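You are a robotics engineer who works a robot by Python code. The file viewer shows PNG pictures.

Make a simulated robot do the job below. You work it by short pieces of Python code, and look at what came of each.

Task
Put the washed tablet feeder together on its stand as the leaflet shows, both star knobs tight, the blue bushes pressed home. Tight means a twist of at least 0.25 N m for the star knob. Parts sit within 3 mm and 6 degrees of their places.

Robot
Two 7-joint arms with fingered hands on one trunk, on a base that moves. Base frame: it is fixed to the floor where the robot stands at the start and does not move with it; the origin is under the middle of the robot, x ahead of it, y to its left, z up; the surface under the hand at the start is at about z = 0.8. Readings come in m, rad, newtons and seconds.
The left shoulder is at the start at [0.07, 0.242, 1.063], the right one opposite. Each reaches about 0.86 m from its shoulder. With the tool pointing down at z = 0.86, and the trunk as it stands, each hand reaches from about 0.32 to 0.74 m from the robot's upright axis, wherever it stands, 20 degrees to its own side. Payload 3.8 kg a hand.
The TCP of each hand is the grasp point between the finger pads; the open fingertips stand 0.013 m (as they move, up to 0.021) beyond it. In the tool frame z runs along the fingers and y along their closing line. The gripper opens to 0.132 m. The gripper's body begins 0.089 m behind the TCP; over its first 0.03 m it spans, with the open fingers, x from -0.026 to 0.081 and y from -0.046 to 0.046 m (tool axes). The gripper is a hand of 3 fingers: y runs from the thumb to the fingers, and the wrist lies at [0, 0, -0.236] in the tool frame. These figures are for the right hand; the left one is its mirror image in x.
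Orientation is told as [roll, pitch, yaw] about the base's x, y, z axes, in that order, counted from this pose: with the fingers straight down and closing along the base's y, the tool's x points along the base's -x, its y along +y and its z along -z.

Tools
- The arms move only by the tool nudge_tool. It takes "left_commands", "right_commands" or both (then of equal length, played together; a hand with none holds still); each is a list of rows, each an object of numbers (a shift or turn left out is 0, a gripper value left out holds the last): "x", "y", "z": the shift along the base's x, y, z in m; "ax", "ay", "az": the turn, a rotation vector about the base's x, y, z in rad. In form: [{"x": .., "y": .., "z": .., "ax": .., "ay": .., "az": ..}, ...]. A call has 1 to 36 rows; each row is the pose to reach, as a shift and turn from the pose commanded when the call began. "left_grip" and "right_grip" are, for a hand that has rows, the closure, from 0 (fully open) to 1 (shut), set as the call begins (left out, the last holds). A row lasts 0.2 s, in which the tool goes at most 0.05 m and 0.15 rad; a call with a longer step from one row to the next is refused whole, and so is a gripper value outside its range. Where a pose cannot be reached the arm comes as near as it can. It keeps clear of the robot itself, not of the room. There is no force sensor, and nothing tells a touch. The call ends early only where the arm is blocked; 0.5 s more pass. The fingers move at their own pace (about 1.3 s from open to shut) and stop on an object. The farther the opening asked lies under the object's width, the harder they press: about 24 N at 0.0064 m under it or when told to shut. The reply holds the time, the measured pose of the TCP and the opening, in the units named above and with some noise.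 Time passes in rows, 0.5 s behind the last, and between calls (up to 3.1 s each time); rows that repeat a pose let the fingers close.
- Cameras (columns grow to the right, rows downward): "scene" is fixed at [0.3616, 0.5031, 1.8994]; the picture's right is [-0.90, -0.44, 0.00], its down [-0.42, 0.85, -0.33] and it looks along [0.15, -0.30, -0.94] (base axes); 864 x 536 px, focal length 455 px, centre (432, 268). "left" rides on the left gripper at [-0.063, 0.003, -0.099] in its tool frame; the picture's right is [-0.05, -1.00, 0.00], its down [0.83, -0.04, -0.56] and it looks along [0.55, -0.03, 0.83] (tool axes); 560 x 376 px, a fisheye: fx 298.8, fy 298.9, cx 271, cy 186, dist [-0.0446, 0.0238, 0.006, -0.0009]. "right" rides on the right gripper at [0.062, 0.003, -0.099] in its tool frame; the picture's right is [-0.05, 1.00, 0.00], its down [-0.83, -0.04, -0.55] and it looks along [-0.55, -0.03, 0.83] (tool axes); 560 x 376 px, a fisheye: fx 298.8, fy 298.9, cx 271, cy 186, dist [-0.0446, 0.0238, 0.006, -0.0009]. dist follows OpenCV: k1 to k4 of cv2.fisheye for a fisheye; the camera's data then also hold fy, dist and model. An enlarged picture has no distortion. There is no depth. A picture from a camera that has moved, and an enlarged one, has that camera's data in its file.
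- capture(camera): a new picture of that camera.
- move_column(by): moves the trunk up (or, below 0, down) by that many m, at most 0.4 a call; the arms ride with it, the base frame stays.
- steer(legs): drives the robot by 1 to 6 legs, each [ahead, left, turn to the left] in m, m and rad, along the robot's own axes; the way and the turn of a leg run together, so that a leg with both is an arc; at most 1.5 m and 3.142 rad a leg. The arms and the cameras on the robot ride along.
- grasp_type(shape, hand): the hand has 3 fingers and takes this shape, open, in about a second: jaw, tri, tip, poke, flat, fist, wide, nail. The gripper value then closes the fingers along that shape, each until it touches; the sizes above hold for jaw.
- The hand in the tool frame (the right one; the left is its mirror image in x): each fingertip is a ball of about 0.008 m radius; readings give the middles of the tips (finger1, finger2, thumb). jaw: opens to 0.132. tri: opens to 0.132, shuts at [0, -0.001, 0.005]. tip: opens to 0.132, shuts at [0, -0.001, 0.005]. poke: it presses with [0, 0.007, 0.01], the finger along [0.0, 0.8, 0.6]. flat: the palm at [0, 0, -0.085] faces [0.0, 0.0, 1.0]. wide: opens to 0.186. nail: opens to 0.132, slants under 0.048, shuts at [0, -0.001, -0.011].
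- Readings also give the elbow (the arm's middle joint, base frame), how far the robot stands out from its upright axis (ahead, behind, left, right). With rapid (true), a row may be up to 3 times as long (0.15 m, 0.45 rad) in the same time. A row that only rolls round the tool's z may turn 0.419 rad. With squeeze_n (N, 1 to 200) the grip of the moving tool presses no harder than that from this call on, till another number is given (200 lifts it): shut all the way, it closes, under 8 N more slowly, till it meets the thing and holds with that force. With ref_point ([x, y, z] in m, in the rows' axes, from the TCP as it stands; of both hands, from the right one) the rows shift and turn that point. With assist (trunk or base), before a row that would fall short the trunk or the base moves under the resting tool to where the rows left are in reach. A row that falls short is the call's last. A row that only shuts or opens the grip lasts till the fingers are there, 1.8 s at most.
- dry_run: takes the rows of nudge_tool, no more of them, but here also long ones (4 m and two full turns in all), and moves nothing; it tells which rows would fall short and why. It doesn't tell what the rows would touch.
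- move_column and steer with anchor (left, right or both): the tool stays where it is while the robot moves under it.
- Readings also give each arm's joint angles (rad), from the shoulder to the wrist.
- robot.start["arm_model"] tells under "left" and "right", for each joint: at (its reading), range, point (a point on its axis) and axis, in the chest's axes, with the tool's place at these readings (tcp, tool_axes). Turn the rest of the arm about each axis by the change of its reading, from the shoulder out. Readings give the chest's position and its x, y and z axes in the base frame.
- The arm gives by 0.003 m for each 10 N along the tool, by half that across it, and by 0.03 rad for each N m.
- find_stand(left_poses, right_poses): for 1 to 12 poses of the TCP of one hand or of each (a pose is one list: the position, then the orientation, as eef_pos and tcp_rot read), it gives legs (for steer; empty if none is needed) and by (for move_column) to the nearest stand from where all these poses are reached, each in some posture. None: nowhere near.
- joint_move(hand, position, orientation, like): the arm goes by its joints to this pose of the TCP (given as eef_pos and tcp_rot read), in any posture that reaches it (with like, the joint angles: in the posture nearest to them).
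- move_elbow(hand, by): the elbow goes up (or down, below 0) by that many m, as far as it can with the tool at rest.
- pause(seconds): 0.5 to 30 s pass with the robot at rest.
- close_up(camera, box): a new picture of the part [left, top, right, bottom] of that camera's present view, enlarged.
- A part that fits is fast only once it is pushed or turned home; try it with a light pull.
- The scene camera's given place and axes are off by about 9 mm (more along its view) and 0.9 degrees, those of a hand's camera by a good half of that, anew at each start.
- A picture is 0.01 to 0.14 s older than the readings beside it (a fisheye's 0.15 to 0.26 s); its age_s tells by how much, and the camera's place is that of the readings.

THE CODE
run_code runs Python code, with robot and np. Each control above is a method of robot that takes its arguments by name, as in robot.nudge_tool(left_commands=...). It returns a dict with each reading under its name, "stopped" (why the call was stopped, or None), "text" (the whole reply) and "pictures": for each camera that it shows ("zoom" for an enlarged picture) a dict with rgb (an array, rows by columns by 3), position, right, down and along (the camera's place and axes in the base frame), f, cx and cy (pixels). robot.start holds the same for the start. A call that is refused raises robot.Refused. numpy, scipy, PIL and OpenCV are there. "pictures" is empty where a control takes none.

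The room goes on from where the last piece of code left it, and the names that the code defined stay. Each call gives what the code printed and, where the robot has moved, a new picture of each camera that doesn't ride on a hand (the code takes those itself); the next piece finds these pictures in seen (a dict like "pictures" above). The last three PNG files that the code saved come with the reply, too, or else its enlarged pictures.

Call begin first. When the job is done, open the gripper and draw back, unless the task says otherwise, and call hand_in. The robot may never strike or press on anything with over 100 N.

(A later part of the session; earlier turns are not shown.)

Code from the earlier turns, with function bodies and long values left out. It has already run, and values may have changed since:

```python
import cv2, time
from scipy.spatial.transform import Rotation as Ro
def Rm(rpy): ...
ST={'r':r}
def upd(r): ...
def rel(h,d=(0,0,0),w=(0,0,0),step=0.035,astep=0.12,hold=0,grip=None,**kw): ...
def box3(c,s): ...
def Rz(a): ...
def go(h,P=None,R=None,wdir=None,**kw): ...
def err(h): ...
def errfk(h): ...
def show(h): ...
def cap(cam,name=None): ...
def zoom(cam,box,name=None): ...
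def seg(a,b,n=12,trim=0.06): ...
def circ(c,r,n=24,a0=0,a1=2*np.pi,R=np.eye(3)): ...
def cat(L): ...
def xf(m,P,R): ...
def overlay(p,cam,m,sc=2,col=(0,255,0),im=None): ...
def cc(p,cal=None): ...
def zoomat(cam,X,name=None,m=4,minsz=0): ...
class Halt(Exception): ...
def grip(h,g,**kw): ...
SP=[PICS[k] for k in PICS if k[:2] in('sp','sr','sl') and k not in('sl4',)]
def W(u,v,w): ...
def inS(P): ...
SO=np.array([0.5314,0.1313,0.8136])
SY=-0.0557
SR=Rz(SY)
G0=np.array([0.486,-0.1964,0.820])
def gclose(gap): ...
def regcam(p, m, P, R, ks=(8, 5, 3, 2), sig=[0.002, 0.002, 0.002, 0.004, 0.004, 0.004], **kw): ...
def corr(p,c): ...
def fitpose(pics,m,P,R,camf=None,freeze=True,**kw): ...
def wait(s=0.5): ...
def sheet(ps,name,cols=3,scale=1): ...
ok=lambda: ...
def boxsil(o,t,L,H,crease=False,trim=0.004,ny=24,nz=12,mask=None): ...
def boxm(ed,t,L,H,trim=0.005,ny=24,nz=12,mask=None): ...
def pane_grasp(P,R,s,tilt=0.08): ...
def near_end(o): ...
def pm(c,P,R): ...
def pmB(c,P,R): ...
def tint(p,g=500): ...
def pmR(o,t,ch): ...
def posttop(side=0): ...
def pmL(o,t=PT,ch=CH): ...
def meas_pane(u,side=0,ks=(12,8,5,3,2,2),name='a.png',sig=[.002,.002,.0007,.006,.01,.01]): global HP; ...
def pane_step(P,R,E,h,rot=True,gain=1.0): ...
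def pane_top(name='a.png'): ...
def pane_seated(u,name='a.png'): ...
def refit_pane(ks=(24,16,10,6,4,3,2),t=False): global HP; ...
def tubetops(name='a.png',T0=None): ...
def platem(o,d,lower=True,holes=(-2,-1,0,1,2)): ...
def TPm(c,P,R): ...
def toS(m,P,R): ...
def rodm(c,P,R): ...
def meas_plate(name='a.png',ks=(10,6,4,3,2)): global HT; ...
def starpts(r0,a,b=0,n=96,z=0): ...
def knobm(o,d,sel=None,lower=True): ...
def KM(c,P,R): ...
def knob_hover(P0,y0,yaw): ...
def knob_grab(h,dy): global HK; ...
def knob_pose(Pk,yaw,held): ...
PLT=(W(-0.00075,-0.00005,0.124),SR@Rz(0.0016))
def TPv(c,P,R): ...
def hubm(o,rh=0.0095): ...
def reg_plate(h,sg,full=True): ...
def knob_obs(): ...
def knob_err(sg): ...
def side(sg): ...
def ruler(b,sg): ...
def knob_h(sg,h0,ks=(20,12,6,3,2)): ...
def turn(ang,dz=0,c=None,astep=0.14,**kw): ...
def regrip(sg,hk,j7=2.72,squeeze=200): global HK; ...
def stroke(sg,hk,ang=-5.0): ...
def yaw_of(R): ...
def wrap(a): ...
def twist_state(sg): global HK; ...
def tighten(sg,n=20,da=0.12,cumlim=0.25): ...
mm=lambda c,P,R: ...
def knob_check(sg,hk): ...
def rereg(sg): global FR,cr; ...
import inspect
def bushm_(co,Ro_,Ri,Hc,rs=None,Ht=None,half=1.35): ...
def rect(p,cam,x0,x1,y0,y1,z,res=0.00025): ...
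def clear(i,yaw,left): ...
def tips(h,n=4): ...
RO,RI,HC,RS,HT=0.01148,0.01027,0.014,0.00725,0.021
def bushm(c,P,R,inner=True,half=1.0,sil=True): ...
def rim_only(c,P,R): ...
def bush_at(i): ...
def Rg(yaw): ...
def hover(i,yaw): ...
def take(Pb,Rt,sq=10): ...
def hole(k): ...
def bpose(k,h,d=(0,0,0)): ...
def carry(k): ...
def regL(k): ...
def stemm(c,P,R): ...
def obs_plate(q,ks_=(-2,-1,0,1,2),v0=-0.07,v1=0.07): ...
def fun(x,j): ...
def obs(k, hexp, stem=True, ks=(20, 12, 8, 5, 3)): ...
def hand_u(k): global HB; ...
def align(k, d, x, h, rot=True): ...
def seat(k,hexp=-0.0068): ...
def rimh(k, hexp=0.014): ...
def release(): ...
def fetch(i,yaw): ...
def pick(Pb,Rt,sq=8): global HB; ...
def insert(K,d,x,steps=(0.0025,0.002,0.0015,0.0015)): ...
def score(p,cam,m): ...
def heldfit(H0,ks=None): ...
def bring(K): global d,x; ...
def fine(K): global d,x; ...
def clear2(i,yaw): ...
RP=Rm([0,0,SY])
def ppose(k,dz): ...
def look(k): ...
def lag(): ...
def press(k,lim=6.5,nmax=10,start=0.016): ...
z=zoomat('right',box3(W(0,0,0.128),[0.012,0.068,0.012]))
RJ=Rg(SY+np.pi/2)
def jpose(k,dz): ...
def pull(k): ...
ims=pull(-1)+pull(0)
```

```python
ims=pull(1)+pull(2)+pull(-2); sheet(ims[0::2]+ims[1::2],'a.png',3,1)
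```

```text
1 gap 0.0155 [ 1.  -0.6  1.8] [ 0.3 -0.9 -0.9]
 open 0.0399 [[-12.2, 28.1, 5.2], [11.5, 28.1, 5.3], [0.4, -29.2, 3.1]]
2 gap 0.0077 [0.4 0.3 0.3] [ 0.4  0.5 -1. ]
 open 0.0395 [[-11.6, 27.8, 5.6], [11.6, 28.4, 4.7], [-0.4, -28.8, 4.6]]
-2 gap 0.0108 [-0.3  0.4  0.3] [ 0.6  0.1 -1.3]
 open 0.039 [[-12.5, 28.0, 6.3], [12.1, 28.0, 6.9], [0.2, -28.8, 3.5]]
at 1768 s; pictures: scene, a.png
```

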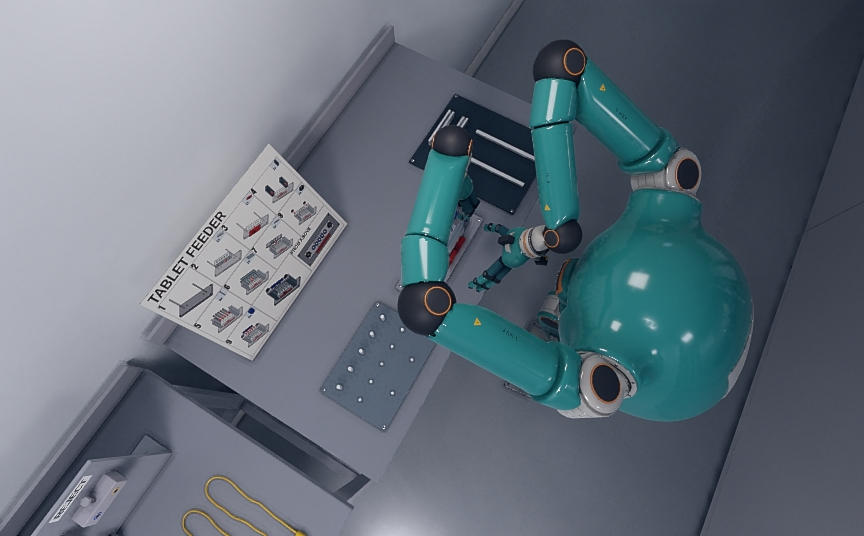

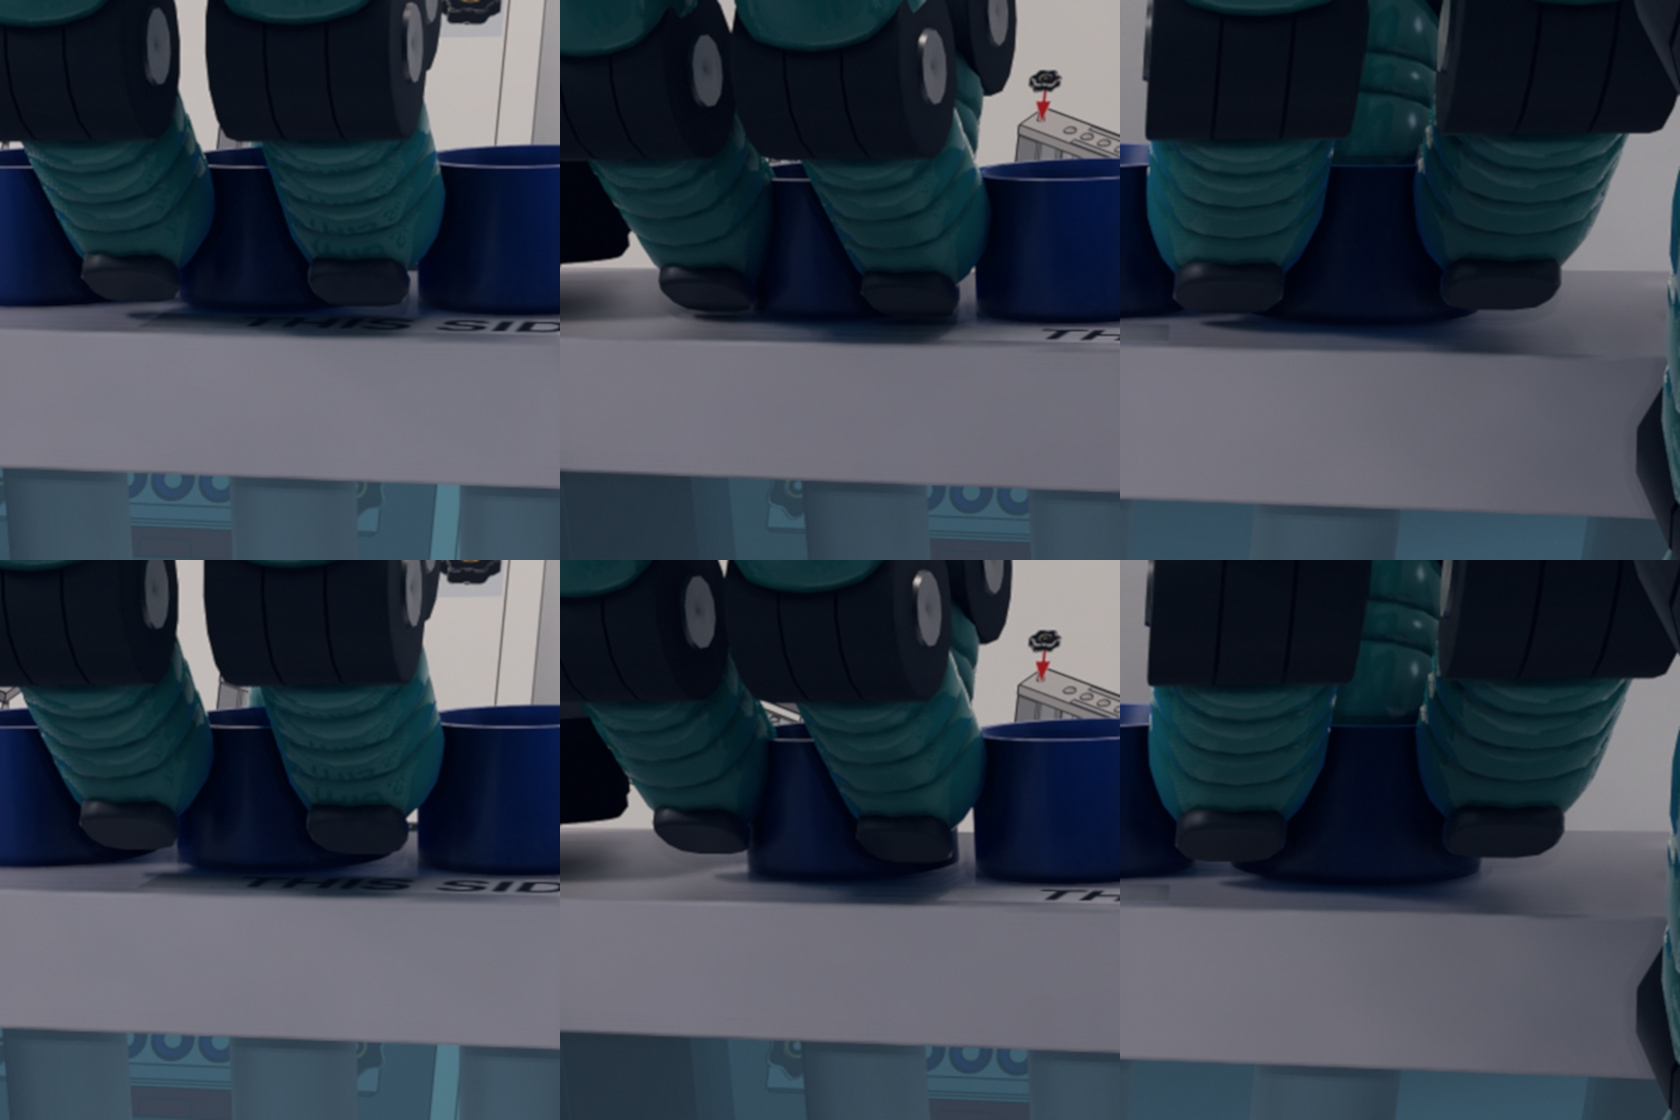

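```python
rel('left',[0,0,0.06]); grip('left',0,squeeze_n=200)
go('left',W(0.03,0.0,0.25),Rm([0,0,SY])); wait(0.8)
pb=cap('left'); zb=zoomat('left',box3(W(0,0,0.07),[0.03,0.12,0.075]))
go('left',W(-0.0,0.03,0.26),Rm([0,0,SY+np.pi/2])); go('left',W(0,-0.05,0.26),Rm([0,0,SY+np.pi/2])); wait(0.8)
zt=zoomat('left',box3(W(0,0,0.13),[0.05,0.12,0.01]))
zf=zoomat('right',box3(W(-0.02,0,0.065),[0.03,0.12,0.08]))
go('left',[0.52,0.36,1.06],Rm([0,0,SY+np.pi/2])); wait(0.5)
zl=zoom('scene',[255,215,350,315])
sheet([zf['rgb'][::-1,::-1].copy(),zb,zt,zl],'a.png',2,1.3)
```

```text
at 1781 s; pictures: scene, a.png
```

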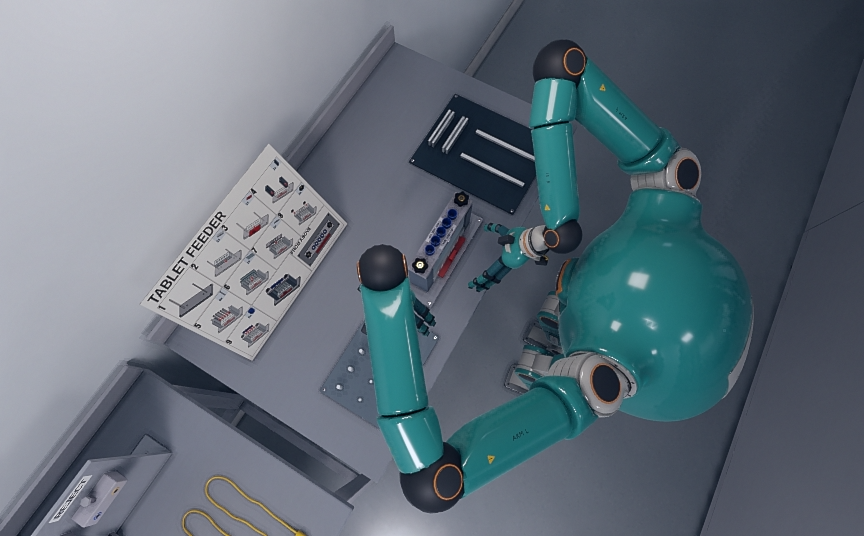

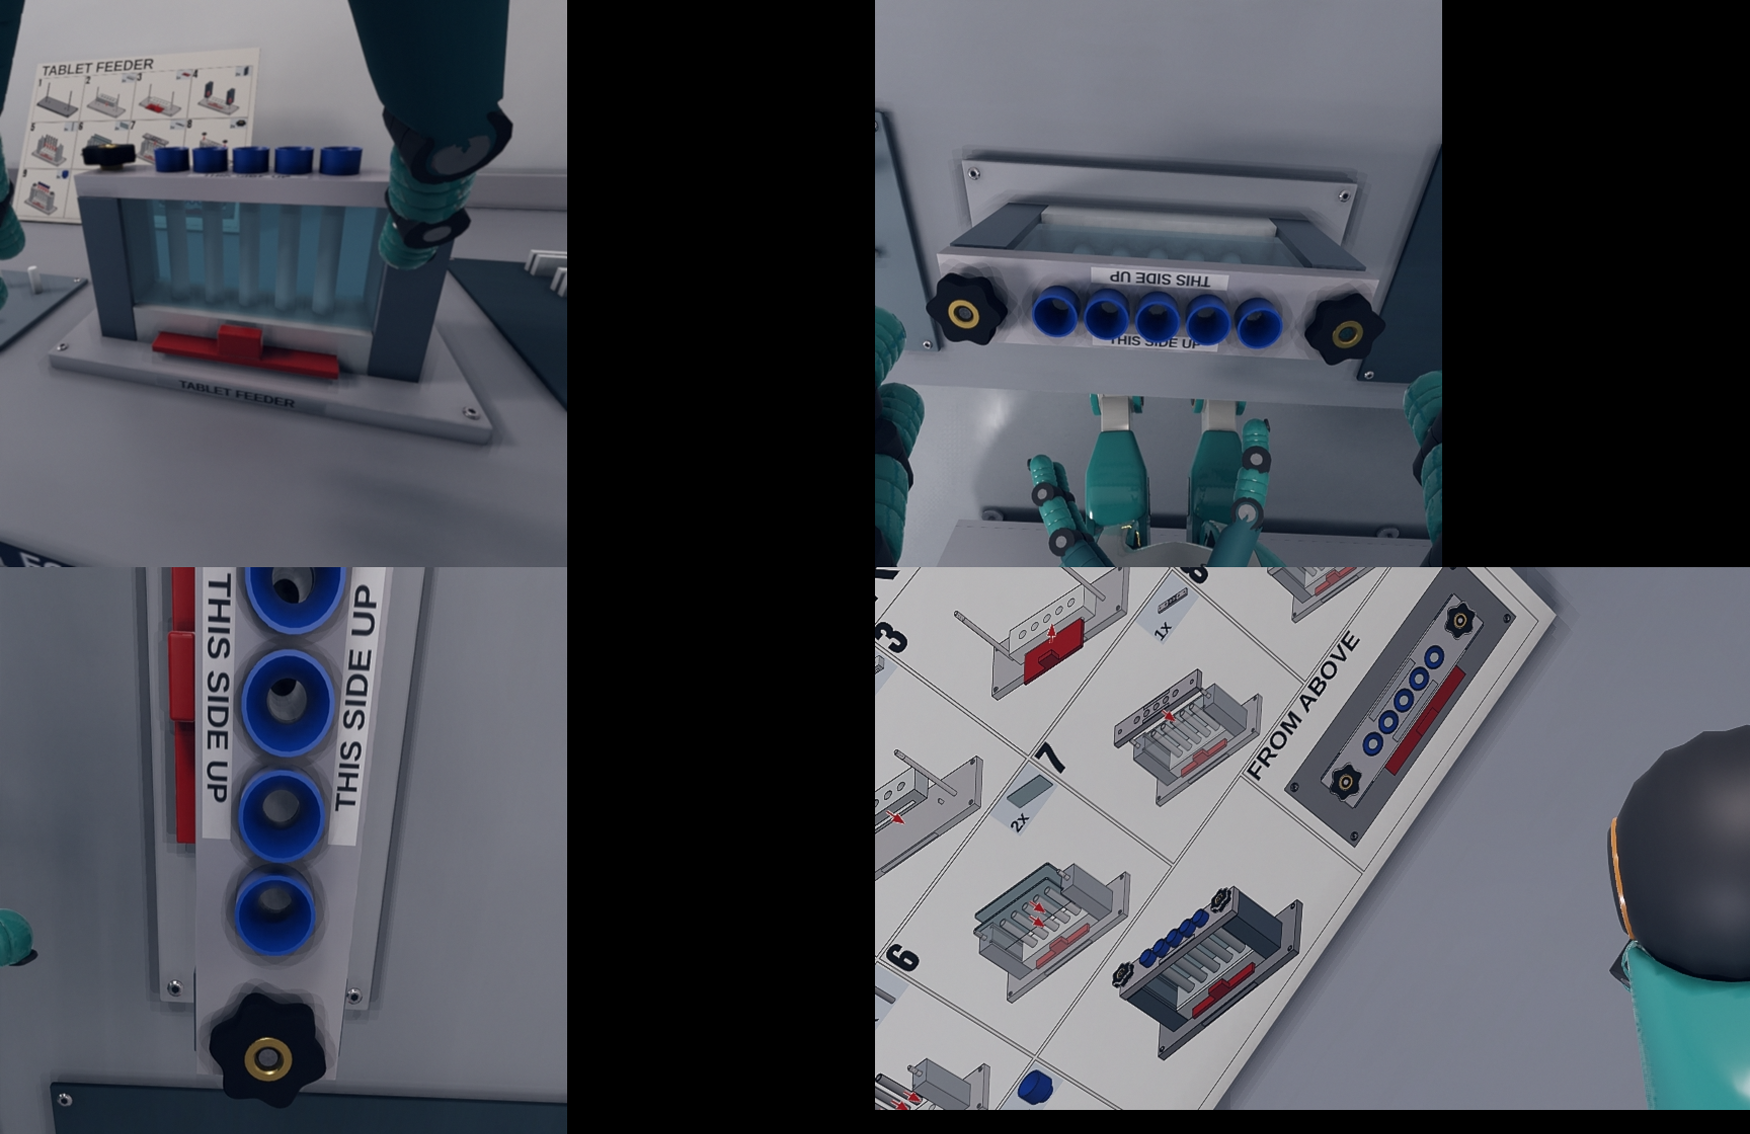

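```python
import types
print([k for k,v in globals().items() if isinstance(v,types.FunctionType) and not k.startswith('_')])
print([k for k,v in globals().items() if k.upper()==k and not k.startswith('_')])
zl=zoom('scene',[292,214,344,268]); sheet([zl],'a.png',1,2)
```

```text
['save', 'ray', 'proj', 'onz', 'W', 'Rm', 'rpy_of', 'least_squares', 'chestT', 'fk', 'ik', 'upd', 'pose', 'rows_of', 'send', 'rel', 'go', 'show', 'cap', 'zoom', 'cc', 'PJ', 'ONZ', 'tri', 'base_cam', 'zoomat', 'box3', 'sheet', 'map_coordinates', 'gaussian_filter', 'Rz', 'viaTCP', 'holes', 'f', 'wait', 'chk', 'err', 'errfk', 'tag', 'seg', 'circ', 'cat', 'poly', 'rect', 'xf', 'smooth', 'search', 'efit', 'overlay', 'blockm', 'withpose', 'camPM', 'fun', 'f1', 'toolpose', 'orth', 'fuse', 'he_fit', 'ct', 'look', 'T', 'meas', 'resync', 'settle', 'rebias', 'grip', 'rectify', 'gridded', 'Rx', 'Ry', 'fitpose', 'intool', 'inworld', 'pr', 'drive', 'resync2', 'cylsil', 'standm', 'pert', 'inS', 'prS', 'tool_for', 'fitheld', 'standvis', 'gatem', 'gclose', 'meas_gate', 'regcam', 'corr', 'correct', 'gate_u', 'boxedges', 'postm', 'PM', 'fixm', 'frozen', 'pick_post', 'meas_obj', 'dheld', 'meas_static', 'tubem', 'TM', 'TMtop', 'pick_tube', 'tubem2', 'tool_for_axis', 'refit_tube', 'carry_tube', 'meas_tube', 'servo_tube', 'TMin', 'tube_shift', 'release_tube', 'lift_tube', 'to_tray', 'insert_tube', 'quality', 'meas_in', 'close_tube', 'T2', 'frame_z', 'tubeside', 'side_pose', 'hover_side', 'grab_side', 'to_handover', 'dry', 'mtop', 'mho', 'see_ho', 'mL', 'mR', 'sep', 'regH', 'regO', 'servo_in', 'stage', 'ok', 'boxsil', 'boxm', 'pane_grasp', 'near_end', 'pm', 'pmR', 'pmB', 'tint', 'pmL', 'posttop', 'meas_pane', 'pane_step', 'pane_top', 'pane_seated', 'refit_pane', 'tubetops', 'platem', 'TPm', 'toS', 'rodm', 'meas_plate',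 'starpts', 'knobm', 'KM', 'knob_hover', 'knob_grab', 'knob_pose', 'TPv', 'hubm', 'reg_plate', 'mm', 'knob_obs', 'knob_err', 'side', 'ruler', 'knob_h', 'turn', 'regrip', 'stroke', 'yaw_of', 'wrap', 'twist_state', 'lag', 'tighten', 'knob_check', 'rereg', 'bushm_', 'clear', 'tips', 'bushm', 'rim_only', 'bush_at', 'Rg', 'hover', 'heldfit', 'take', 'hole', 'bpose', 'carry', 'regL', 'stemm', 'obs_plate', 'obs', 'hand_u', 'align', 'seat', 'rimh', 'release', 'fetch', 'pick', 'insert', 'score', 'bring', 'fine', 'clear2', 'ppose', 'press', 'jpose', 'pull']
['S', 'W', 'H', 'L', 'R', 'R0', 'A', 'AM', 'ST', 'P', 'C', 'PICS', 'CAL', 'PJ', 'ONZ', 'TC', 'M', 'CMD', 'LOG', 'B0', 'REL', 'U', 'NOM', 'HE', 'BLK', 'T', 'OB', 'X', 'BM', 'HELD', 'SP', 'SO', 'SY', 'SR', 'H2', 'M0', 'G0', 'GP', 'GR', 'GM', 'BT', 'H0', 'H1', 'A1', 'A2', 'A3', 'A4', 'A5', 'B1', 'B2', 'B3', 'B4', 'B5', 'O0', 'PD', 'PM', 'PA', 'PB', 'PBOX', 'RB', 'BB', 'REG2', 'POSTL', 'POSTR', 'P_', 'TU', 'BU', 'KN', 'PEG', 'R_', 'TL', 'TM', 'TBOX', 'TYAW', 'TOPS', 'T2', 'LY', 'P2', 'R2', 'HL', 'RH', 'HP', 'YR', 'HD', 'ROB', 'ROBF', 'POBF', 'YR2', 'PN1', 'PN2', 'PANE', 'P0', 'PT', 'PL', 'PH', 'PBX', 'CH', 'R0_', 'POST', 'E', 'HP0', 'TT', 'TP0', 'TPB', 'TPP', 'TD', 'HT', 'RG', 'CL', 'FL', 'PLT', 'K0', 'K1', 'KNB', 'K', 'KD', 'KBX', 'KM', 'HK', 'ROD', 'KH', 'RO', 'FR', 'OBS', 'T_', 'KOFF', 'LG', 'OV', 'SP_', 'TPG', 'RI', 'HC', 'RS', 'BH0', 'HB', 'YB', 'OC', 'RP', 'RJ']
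at 1781 s; pictures: a.png
```

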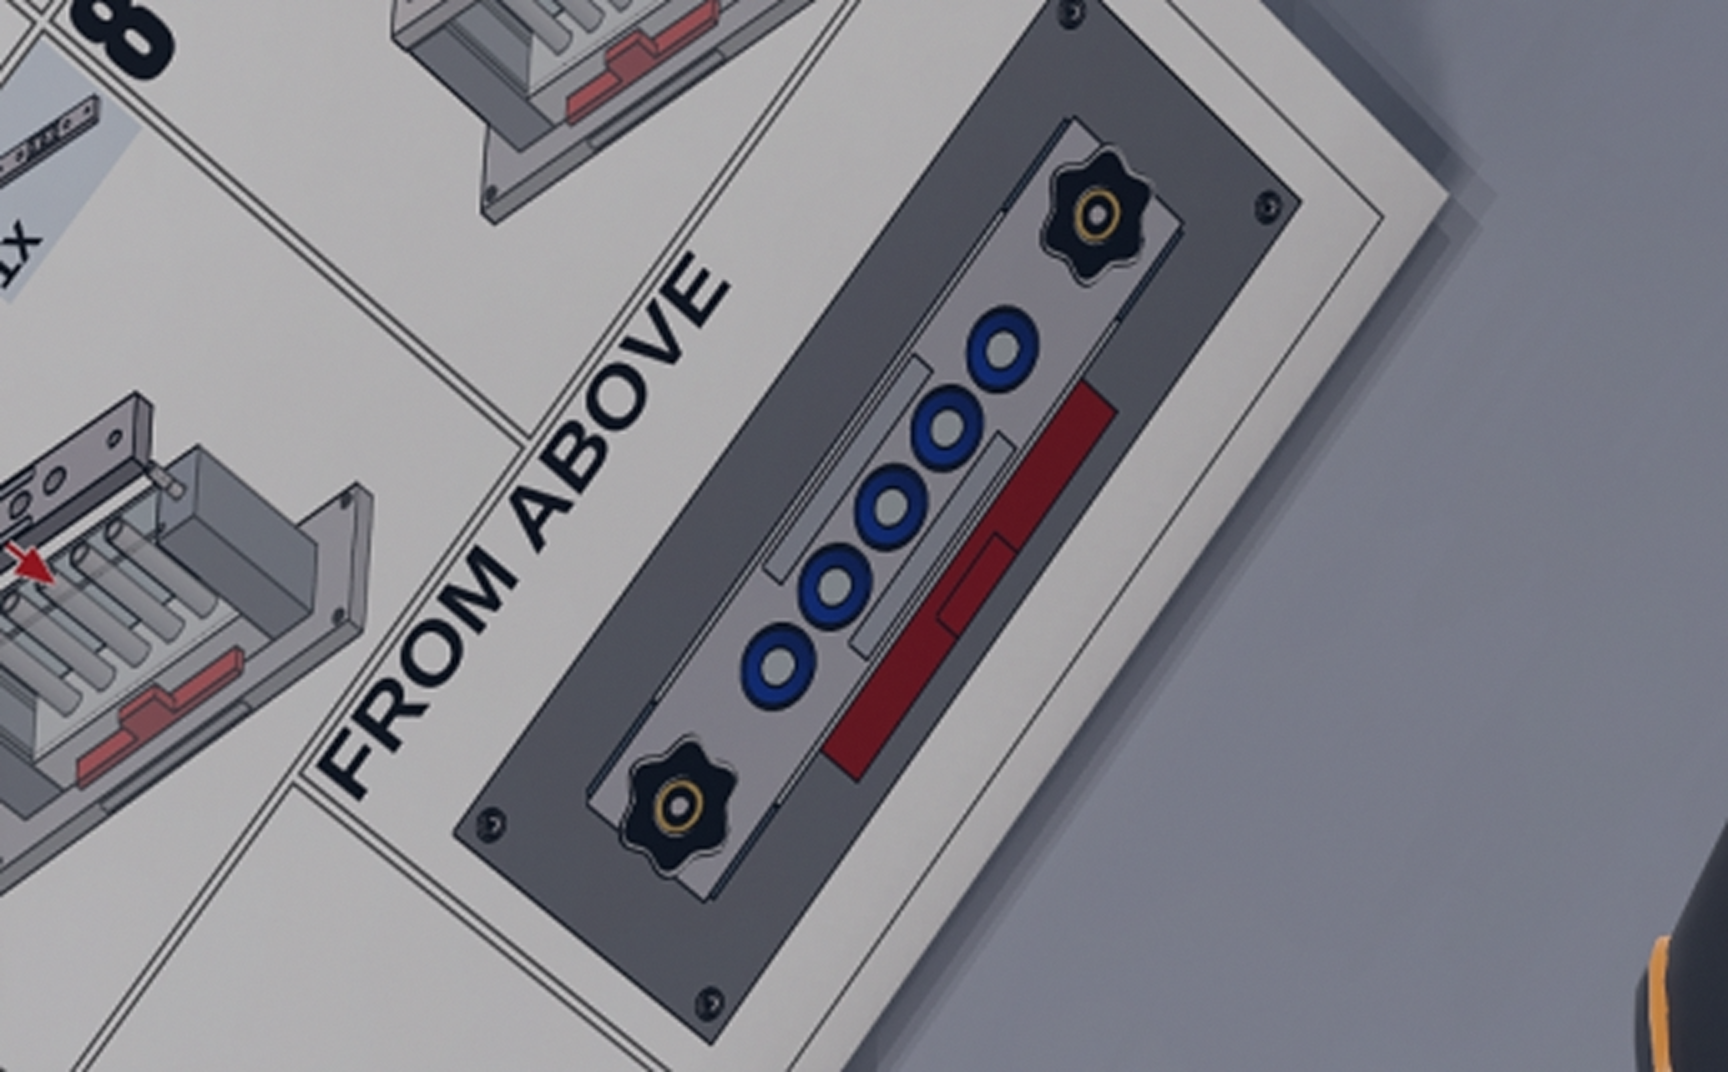

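```python
Hm=cv2.getPerspectiveTransform(np.float32([[1073,117],[1182,222],[706,902],[589,805]]),np.float32([[24,-112],[-24,-112],[-24,112],[24,112]]))
print(cv2.perspectiveTransform(np.float32([[[1118,411],[858,781],[1301,202],[712,1044],[453,832],[1083,380],[821,750]]]),Hm).round(1))
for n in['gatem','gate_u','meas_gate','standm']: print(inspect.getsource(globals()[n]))
print(G0,SP)
```

```text
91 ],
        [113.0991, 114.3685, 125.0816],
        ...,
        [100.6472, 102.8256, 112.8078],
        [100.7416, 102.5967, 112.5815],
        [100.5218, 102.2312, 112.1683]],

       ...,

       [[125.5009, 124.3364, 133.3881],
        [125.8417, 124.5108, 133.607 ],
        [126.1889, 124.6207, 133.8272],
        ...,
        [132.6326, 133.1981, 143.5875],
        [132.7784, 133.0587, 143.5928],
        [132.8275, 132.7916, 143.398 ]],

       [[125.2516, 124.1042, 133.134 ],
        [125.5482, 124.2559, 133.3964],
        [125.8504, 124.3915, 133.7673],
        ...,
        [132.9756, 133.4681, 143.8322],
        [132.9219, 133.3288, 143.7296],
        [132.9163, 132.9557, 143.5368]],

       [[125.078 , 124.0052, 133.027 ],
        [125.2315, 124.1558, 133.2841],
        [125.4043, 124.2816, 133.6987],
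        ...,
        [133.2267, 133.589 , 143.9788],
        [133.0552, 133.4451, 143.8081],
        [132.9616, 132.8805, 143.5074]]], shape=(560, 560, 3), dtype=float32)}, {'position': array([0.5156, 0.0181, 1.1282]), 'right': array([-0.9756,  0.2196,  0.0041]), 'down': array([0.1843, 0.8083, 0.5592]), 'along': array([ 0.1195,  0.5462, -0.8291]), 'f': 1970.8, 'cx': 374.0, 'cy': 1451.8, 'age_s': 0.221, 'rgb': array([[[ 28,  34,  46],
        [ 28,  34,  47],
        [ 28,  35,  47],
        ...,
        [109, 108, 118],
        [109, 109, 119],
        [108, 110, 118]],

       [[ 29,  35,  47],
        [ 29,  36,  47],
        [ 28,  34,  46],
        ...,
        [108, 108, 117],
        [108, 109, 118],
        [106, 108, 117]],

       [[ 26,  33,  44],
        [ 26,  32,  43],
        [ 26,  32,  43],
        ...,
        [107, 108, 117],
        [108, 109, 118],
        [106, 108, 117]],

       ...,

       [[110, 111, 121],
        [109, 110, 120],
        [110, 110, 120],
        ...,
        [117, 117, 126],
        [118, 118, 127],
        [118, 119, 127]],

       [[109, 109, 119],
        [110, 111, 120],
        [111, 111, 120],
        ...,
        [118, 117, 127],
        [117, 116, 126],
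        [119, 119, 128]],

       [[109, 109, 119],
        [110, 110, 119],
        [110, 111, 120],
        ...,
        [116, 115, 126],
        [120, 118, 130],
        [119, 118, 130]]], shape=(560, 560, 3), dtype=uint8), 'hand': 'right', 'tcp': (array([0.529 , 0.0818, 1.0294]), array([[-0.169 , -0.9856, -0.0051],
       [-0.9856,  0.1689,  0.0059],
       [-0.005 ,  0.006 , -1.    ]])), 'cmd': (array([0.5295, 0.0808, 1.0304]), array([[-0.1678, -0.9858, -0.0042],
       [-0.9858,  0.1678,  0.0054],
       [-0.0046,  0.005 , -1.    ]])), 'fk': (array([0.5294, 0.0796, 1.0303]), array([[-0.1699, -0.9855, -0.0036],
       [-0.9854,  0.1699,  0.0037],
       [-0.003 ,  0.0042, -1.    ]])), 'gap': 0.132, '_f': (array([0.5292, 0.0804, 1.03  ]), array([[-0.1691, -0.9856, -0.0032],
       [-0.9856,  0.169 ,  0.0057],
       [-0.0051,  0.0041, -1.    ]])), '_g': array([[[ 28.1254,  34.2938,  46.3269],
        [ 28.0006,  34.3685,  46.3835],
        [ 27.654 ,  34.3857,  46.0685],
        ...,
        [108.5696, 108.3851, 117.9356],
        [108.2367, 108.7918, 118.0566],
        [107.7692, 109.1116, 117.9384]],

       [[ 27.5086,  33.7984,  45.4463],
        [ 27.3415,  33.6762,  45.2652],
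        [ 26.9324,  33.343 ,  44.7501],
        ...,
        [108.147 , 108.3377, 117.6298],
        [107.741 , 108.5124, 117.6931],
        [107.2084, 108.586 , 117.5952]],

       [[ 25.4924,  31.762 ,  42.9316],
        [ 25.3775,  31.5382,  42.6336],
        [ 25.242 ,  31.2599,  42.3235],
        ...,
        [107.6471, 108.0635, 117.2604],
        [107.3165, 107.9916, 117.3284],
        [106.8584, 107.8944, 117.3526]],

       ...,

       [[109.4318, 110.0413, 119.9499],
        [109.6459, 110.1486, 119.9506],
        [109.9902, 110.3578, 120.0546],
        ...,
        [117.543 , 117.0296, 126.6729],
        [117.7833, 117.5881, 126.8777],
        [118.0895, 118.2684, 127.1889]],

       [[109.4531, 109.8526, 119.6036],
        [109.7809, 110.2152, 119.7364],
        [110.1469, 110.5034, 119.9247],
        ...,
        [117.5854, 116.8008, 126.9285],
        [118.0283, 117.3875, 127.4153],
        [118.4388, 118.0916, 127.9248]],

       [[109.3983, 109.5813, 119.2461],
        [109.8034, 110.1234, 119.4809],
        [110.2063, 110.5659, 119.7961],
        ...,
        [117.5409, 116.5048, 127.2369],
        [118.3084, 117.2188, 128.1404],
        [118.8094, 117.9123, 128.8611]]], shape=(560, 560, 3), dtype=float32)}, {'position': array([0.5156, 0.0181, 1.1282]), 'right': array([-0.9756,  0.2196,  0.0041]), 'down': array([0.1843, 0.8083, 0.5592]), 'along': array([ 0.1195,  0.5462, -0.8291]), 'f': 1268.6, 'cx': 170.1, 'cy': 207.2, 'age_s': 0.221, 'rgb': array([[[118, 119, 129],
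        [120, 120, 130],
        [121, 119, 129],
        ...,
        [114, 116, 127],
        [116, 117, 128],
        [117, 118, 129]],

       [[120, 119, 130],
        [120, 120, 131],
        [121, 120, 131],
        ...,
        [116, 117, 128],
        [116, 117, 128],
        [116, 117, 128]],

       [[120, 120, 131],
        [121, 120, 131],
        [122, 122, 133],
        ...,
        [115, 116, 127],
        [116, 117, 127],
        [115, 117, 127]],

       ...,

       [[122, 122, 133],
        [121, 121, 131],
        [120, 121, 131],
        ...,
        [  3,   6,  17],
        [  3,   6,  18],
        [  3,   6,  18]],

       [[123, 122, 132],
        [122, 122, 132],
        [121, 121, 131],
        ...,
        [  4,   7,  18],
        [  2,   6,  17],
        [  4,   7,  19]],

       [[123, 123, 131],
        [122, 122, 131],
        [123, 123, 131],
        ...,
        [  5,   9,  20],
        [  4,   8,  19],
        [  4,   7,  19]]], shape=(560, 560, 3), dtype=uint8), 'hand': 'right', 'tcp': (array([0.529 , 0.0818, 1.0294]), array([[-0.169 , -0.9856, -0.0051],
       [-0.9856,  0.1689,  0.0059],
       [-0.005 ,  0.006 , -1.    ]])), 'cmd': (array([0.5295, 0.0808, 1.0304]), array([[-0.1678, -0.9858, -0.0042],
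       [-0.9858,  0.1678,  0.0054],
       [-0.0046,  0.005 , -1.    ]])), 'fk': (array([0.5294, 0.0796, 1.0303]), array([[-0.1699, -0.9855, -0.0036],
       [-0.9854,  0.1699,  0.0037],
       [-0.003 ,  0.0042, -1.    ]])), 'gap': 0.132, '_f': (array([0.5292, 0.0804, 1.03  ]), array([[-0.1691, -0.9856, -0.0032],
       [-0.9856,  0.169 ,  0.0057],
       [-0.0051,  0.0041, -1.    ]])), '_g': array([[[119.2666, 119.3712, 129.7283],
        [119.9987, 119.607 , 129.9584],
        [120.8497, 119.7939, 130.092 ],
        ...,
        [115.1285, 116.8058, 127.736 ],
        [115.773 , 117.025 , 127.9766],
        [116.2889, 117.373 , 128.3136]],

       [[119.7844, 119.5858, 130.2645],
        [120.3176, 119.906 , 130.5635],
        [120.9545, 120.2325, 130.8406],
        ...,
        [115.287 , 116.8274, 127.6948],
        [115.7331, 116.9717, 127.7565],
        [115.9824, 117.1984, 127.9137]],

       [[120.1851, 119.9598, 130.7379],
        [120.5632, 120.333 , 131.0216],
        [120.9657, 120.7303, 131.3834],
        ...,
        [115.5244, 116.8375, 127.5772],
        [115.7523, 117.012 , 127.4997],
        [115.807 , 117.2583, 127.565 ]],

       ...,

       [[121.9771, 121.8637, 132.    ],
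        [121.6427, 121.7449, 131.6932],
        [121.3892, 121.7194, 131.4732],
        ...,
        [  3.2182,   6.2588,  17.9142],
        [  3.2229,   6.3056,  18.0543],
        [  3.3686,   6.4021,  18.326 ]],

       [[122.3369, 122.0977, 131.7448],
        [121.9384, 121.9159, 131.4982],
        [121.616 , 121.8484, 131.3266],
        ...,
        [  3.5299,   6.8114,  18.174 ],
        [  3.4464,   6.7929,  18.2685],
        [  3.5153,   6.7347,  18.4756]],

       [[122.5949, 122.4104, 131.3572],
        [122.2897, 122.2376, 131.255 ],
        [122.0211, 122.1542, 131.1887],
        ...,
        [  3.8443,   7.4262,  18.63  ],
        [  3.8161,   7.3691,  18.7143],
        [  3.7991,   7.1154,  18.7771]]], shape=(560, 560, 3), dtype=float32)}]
at 1781 s; pictures: none, as the robot has not moved
```

```python
print(cv2.perspectiveTransform(np.float32([[[1118,411],[858,781],[1301,202],[712,1044],[453,832],[1083,380],[821,750]]]),Hm).round(1))
print(str(G0)[:300])
```

```text
[[[ -42.2  -61.9]
  [ -41.9   60.8]
  [ -52.3 -139.1]
  [ -51.9  140.4]
  [  53.6  140.1]
  [ -27.1  -61.6]
  [ -26.3   60.9]]]
[ 0.486  -0.1964  0.82  ]
at 1781 s; pictures: none, as the robot has not moved
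```

```python
go('right',W(-0.115,-0.12,0.20),SR@Rz(0.2)@Rm([0,-0.35,0])); go('right',[0.42,-0.12,1.06],Rm([0,0,0.1])); show('right')
go('left',W(-0.05,0.03,0.24),Rm([0,0,SY+np.pi/2])); go('left',W(-0.05,-0.03,0.215),Rm([0,0,SY+np.pi/2])); wait(0.8)
q=zoomat('left',box3(W(-0.04,0,0.01),[0.025,0.075,0.01]))
c=regcam(q,seg([-0.052,-0.07,0],[-0.052,0.07,0],40),SO,SR,ks=(10,6,4,3),free=(0,),sig=None); o1=ST['ov'][0]
m=cat([seg([0,-0.06,0],[0,-0.02,0],14),seg([0,0.02,0],[0,0.06,0],14),seg([0.001,0.061,0],[0.014,0.061,0],8),seg([0.001,-0.061,0],[0.014,-0.061,0],8)])
cam=corr(q,c); P,R=fitpose([q],m,W(-0.042,0,0.0115),SR,free=(0,1,5),ks=(14,8,5,3),camf=lambda p:cam); print('gate',inS(P)*1000,Ro.from_matrix(R@SR.T).as_rotvec())
sheet([o1,ST['ov'][0]],'a.png',2,1)
```

```text
right cmd [ 0.42 -0.12  1.06] [ 0.  -0.   0.1] err [-1.5 -0.8  1.2  5.9  1.6  1. ] gap 0.1315 q [ 2.52  1.59 -1.46  2.2   2.19 -1.71 -0.49] t 1784.6
  reg left [-0.44  0.    0.  ] [0. 0. 0.]
gate [-40.8007   0.0988  11.5   ] [0.     0.     0.0012]
at 1788 s; pictures: scene, a.png
```

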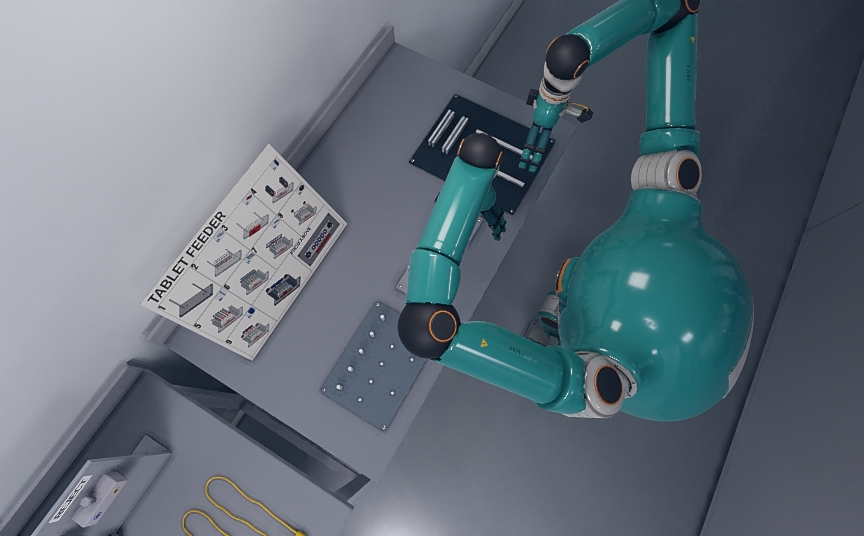

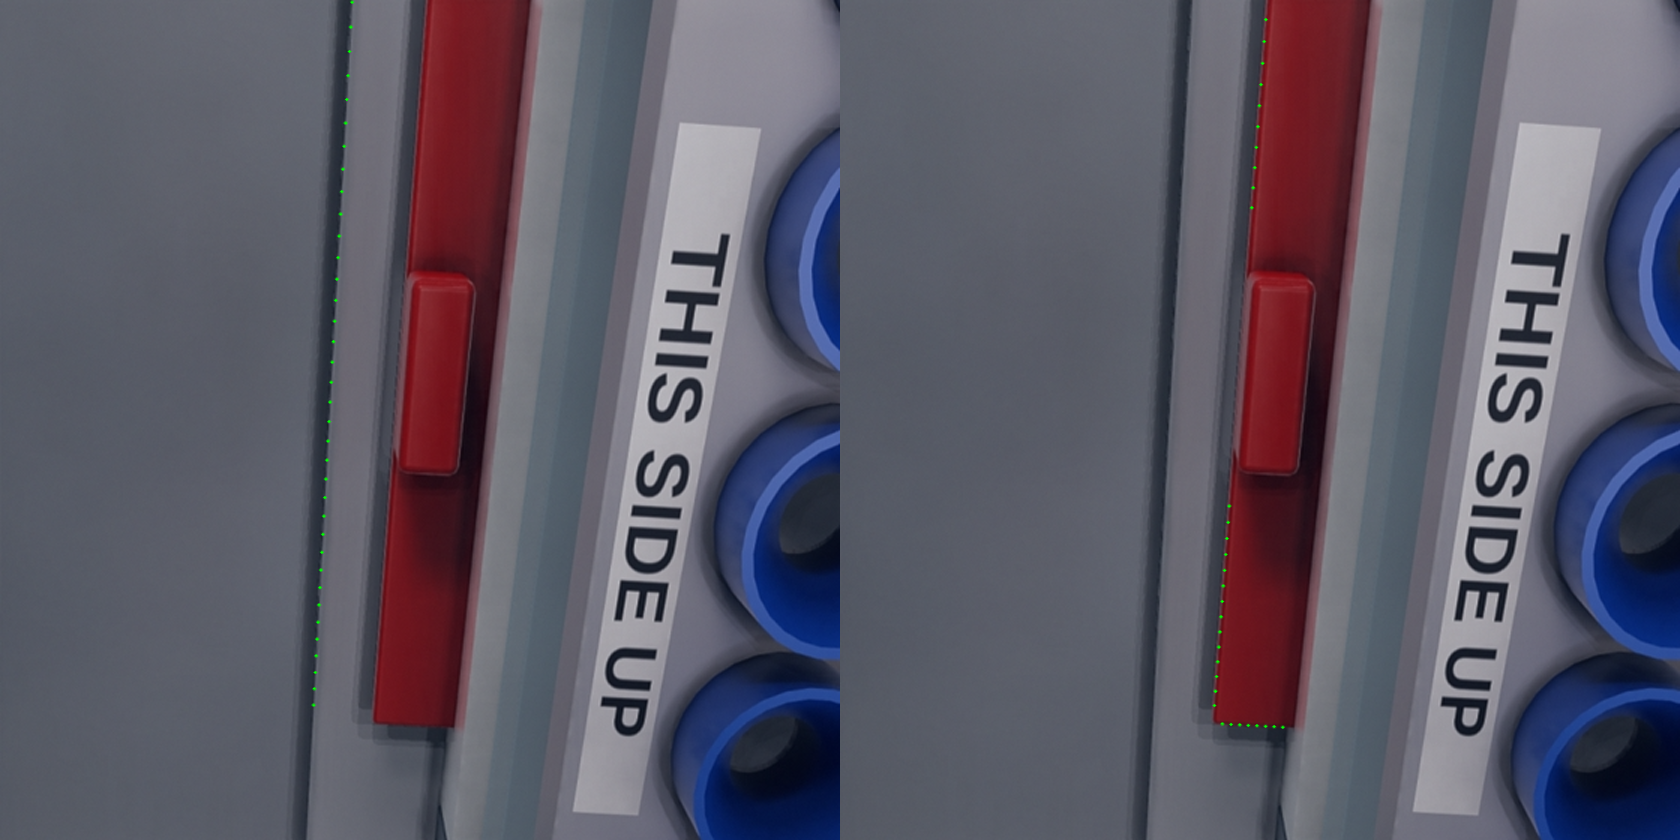

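```python
go('left',W(-0.03,0.0,0.26),Rm([0,0,SY+np.pi/2])); go('left',W(-0.02,0.0,0.26),Rm([0,0,SY+2.3])); go('left',W(-0.03,0.0,0.22),Rm([0,0,SY+np.pi-0.02])); wait(0.8)
z1=zoomat('left',box3(W(0,0,0.075),[0.04,0.12,0.07]))
def allb(c,P,R): 
    co=R.T@(np.array(c['position'])-P); return cat([circ([0,0,0],RO,40),circ([0,0,0],RI,30)])
q=zoomat('left',box3(W(0,0,0.128),[0.026,0.068,0.012]))
cq=regcam(q,cat([seg([s*0.024,-0.07,0],[s*0.024,0.07,0],30) for s in(1,-1)]+[seg([-0.024,-0.07,-0.014],[-0.024,0.07,-0.014],30)]),*PLT,ks=(10,6,4,3),free=(0,2),sig=None); cam=corr(q,cq); im=None
for k in range(-2,3):
    P,R=fitpose([q],bushm,hole(k)+[0,0,0.014],np.eye(3),camf=lambda p:cam,ks=(5,4,3,2),free=(0,1,2)); print(k,((P-hole(k))@SR*1000).round(1))
    im=overlay(q,cam,xf(bushm(cam,P,R),P,R),sc=1.5,im=im)
go('left',W(-0.03,0.05,0.28),Rm([0,0,SY+2.3])); go('left',[0.46,0.40,1.10],Rm([0,0,1.0])); wait(0.8); show('left'); show('right')
zs=zoom('scene',[380,170,500,320])
sheet([cv2.resize(z1['rgb'][::-1,::-1].copy(),None,fx=1.5,fy=1.5),im[::-1,::-1].copy()],'a.png',2,1); sheet([zs],'b.png',1,1.3)
```

```text
reg left [ 2.92  0.   -8.16] [0. 0. 0.]
-2 [-2.9 -0.6 20.9]
-1 [-2.5 -0.2 21. ]
0 [-2.5 -0.1 21.2]
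1 [-2.4 -0.  21.1]
2 [-2.2  0.1 21. ]
left cmd [0.46 0.4  1.1 ] [0. 0. 1.] err [-1.   1.1  0.8 -1.7  1.1  0. ] gap 0.1314 q [ 2.42  1.63 -1.32  1.95 -1.01  1.91  0.38] t 1798.5
right cmd [ 0.42 -0.12  1.06] [ 0.  -0.   0.1] err [-1.2  0.6  1.2  3.2 -1.7 -1. ] gap 0.1315 q [ 2.58  1.59 -1.51  2.2   2.2  -1.7  -0.49] t 1798.5
at 1798 s; pictures: scene, a.png, b.png
```

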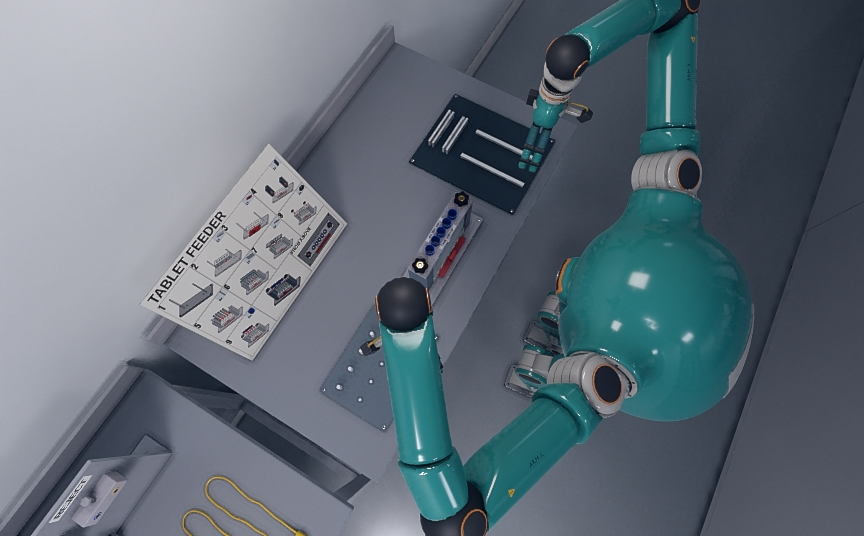

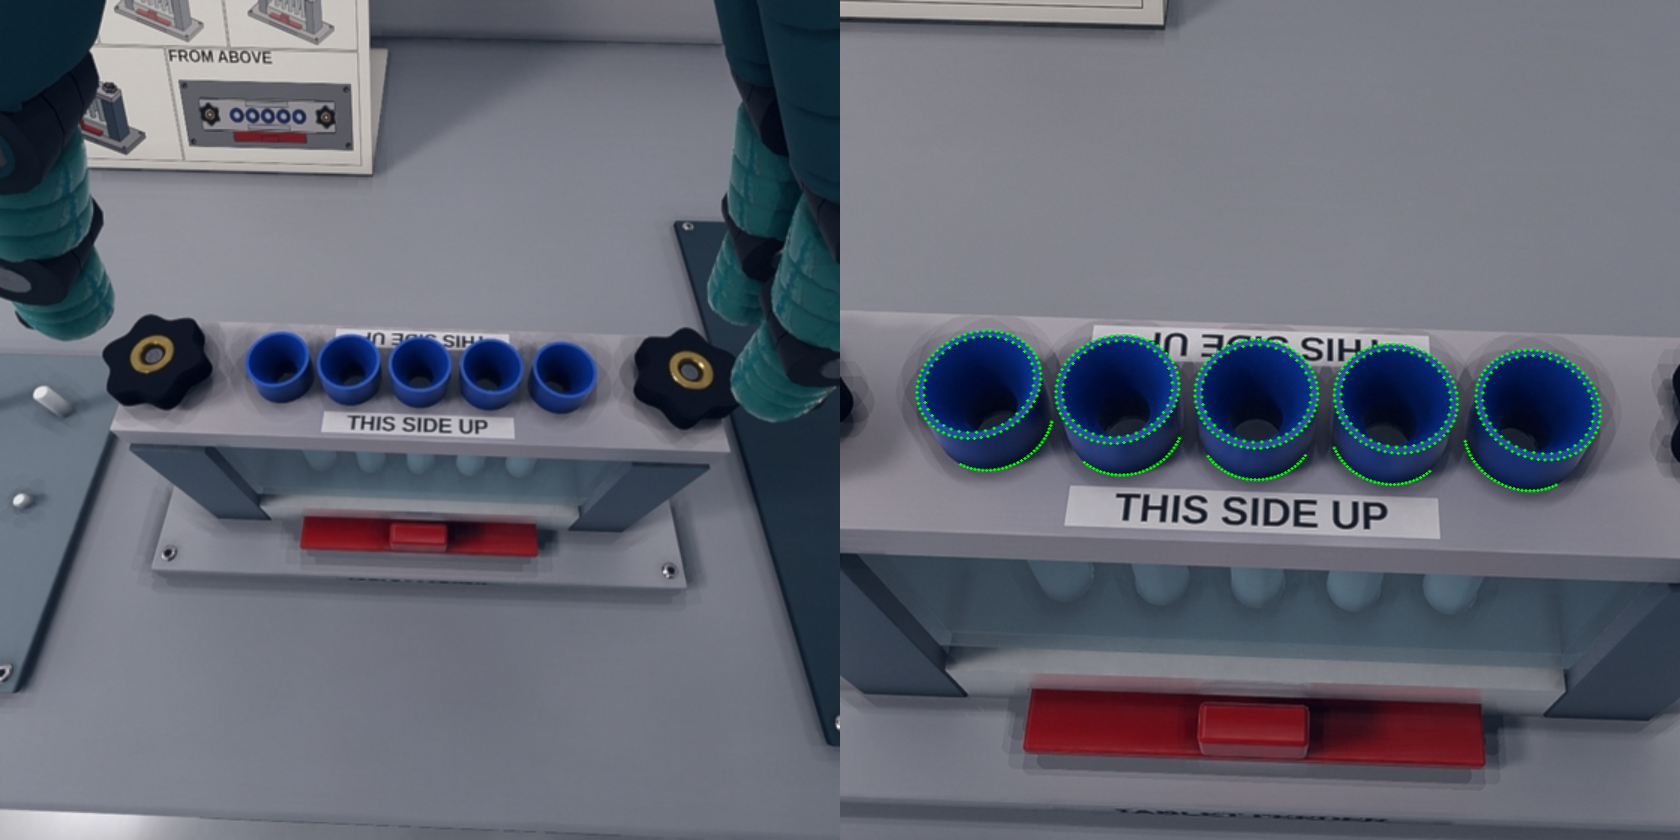

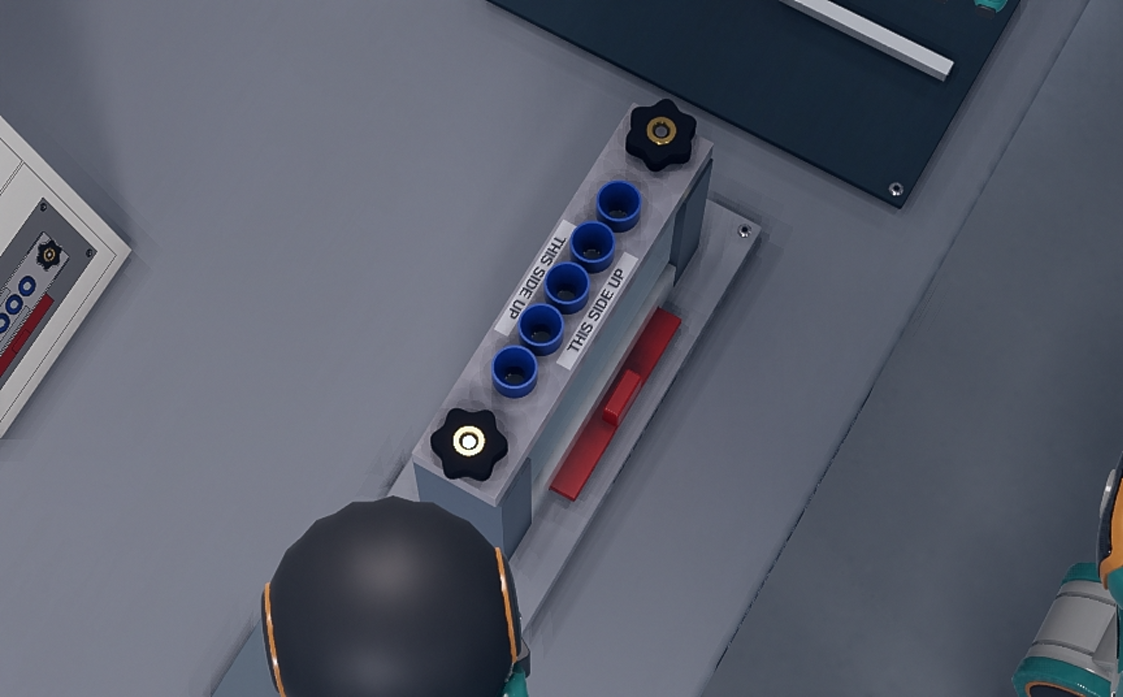

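```python
cam=cc(q)
print('same picture, no plate correction:',[((fitpose([q],bushm,hole(k)+[0,0,0.0135],np.eye(3),ks=(5,4,3,2),free=(0,1,2))[0]-hole(k))@SR*1000).round(1).tolist() for k in range(-2,3)])
go('right',W(-0.115,-0.12,0.20),SR@Rz(0.2)@Rm([0,-0.35,0])); go('right',W(-0.111,0.0,0.115),SR@Rz(0.3)@Rm([0,-0.6,0])); wait(0.8)
ims=[seat(k)[1] for k in (2,1,0,-1,-2)]
go('right',W(-0.115,-0.06,0.115),SR@Rz(0.2)@Rm([0,-0.6,0])); wait(0.8)
zk=zoomat('right',box3(W(0,-0.08,0.128),[0.02,0.04,0.018]))
go('right',W(-0.115,-0.12,0.20),SR@Rz(0.2)@Rm([0,-0.35,0])); go('right',[0.42,-0.12,1.06],Rm([0,0,0.1])); wait(0.6); show('right')
sheet(ims+[cv2.resize(zk['rgb'][::-1,::-1].copy(),(840,840))],'a.png',3,1)
```

```text
same picture, no plate correction: [[-0.0, -0.5, 12.7], [0.4, 0.0, 12.9], [0.4, 0.1, 13.0], [0.6, 0.1, 12.9], [0.8, 0.3, 12.8]]
  bush 2: v -1.12 rim above plate 14.52 mm, tilt 46 mrad
  bush 1: v 0.66 rim above plate 13.90 mm, tilt 17 mrad
  bush 0: v 0.81 rim above plate 13.82 mm, tilt 15 mrad
  bush -1: v 1.75 rim above plate 13.97 mm, tilt -12 mrad
  bush -2: v 1.04 rim above plate 14.39 mm, tilt -5 mrad
Traceback (most recent call last):
  File "code12", line 20, in go
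    return rel(h,P-p,w,**kw)
  File "code6", line 25, in rel
    r=send(h,L,grip if j==0 else None,**kw)
  File "code18", line 3, in send
    def send(h,L,grip=None,check=True,**kw): return _send(h,L,grip,check,**kw)
                                                    ~~~~~^^^^^^^^^^^^^^^^^^^^^
  File "code17", line 7, in send
    if 'short' in t.lower() and not ST.get('okdry',lambda t:False)(t): raise Halt('dry: '+t)
                                                                       ^^^^^^^^^^^^^^^^^^^^^
Halt: dry: right hand would fall short: row 2 (row 2: joint 1, 4 at its end (1 is at the shoulder); short by 0.029 m and 0.052 rad; the last pose is in reach with the trunk moved by -0.1 m; with assist the robot looks for a place from which the rows are in reach)
right fingertips at the last pose, as now bent (base frame): [[0.395, 0.15, 0.918], [0.416, 0.153, 0.931], [0.426, 0.004, 0.926]]
at 1802 s; pictures: scene, 3728_zoom.png, 3729_zoom.png, 3730_zoom.png
```

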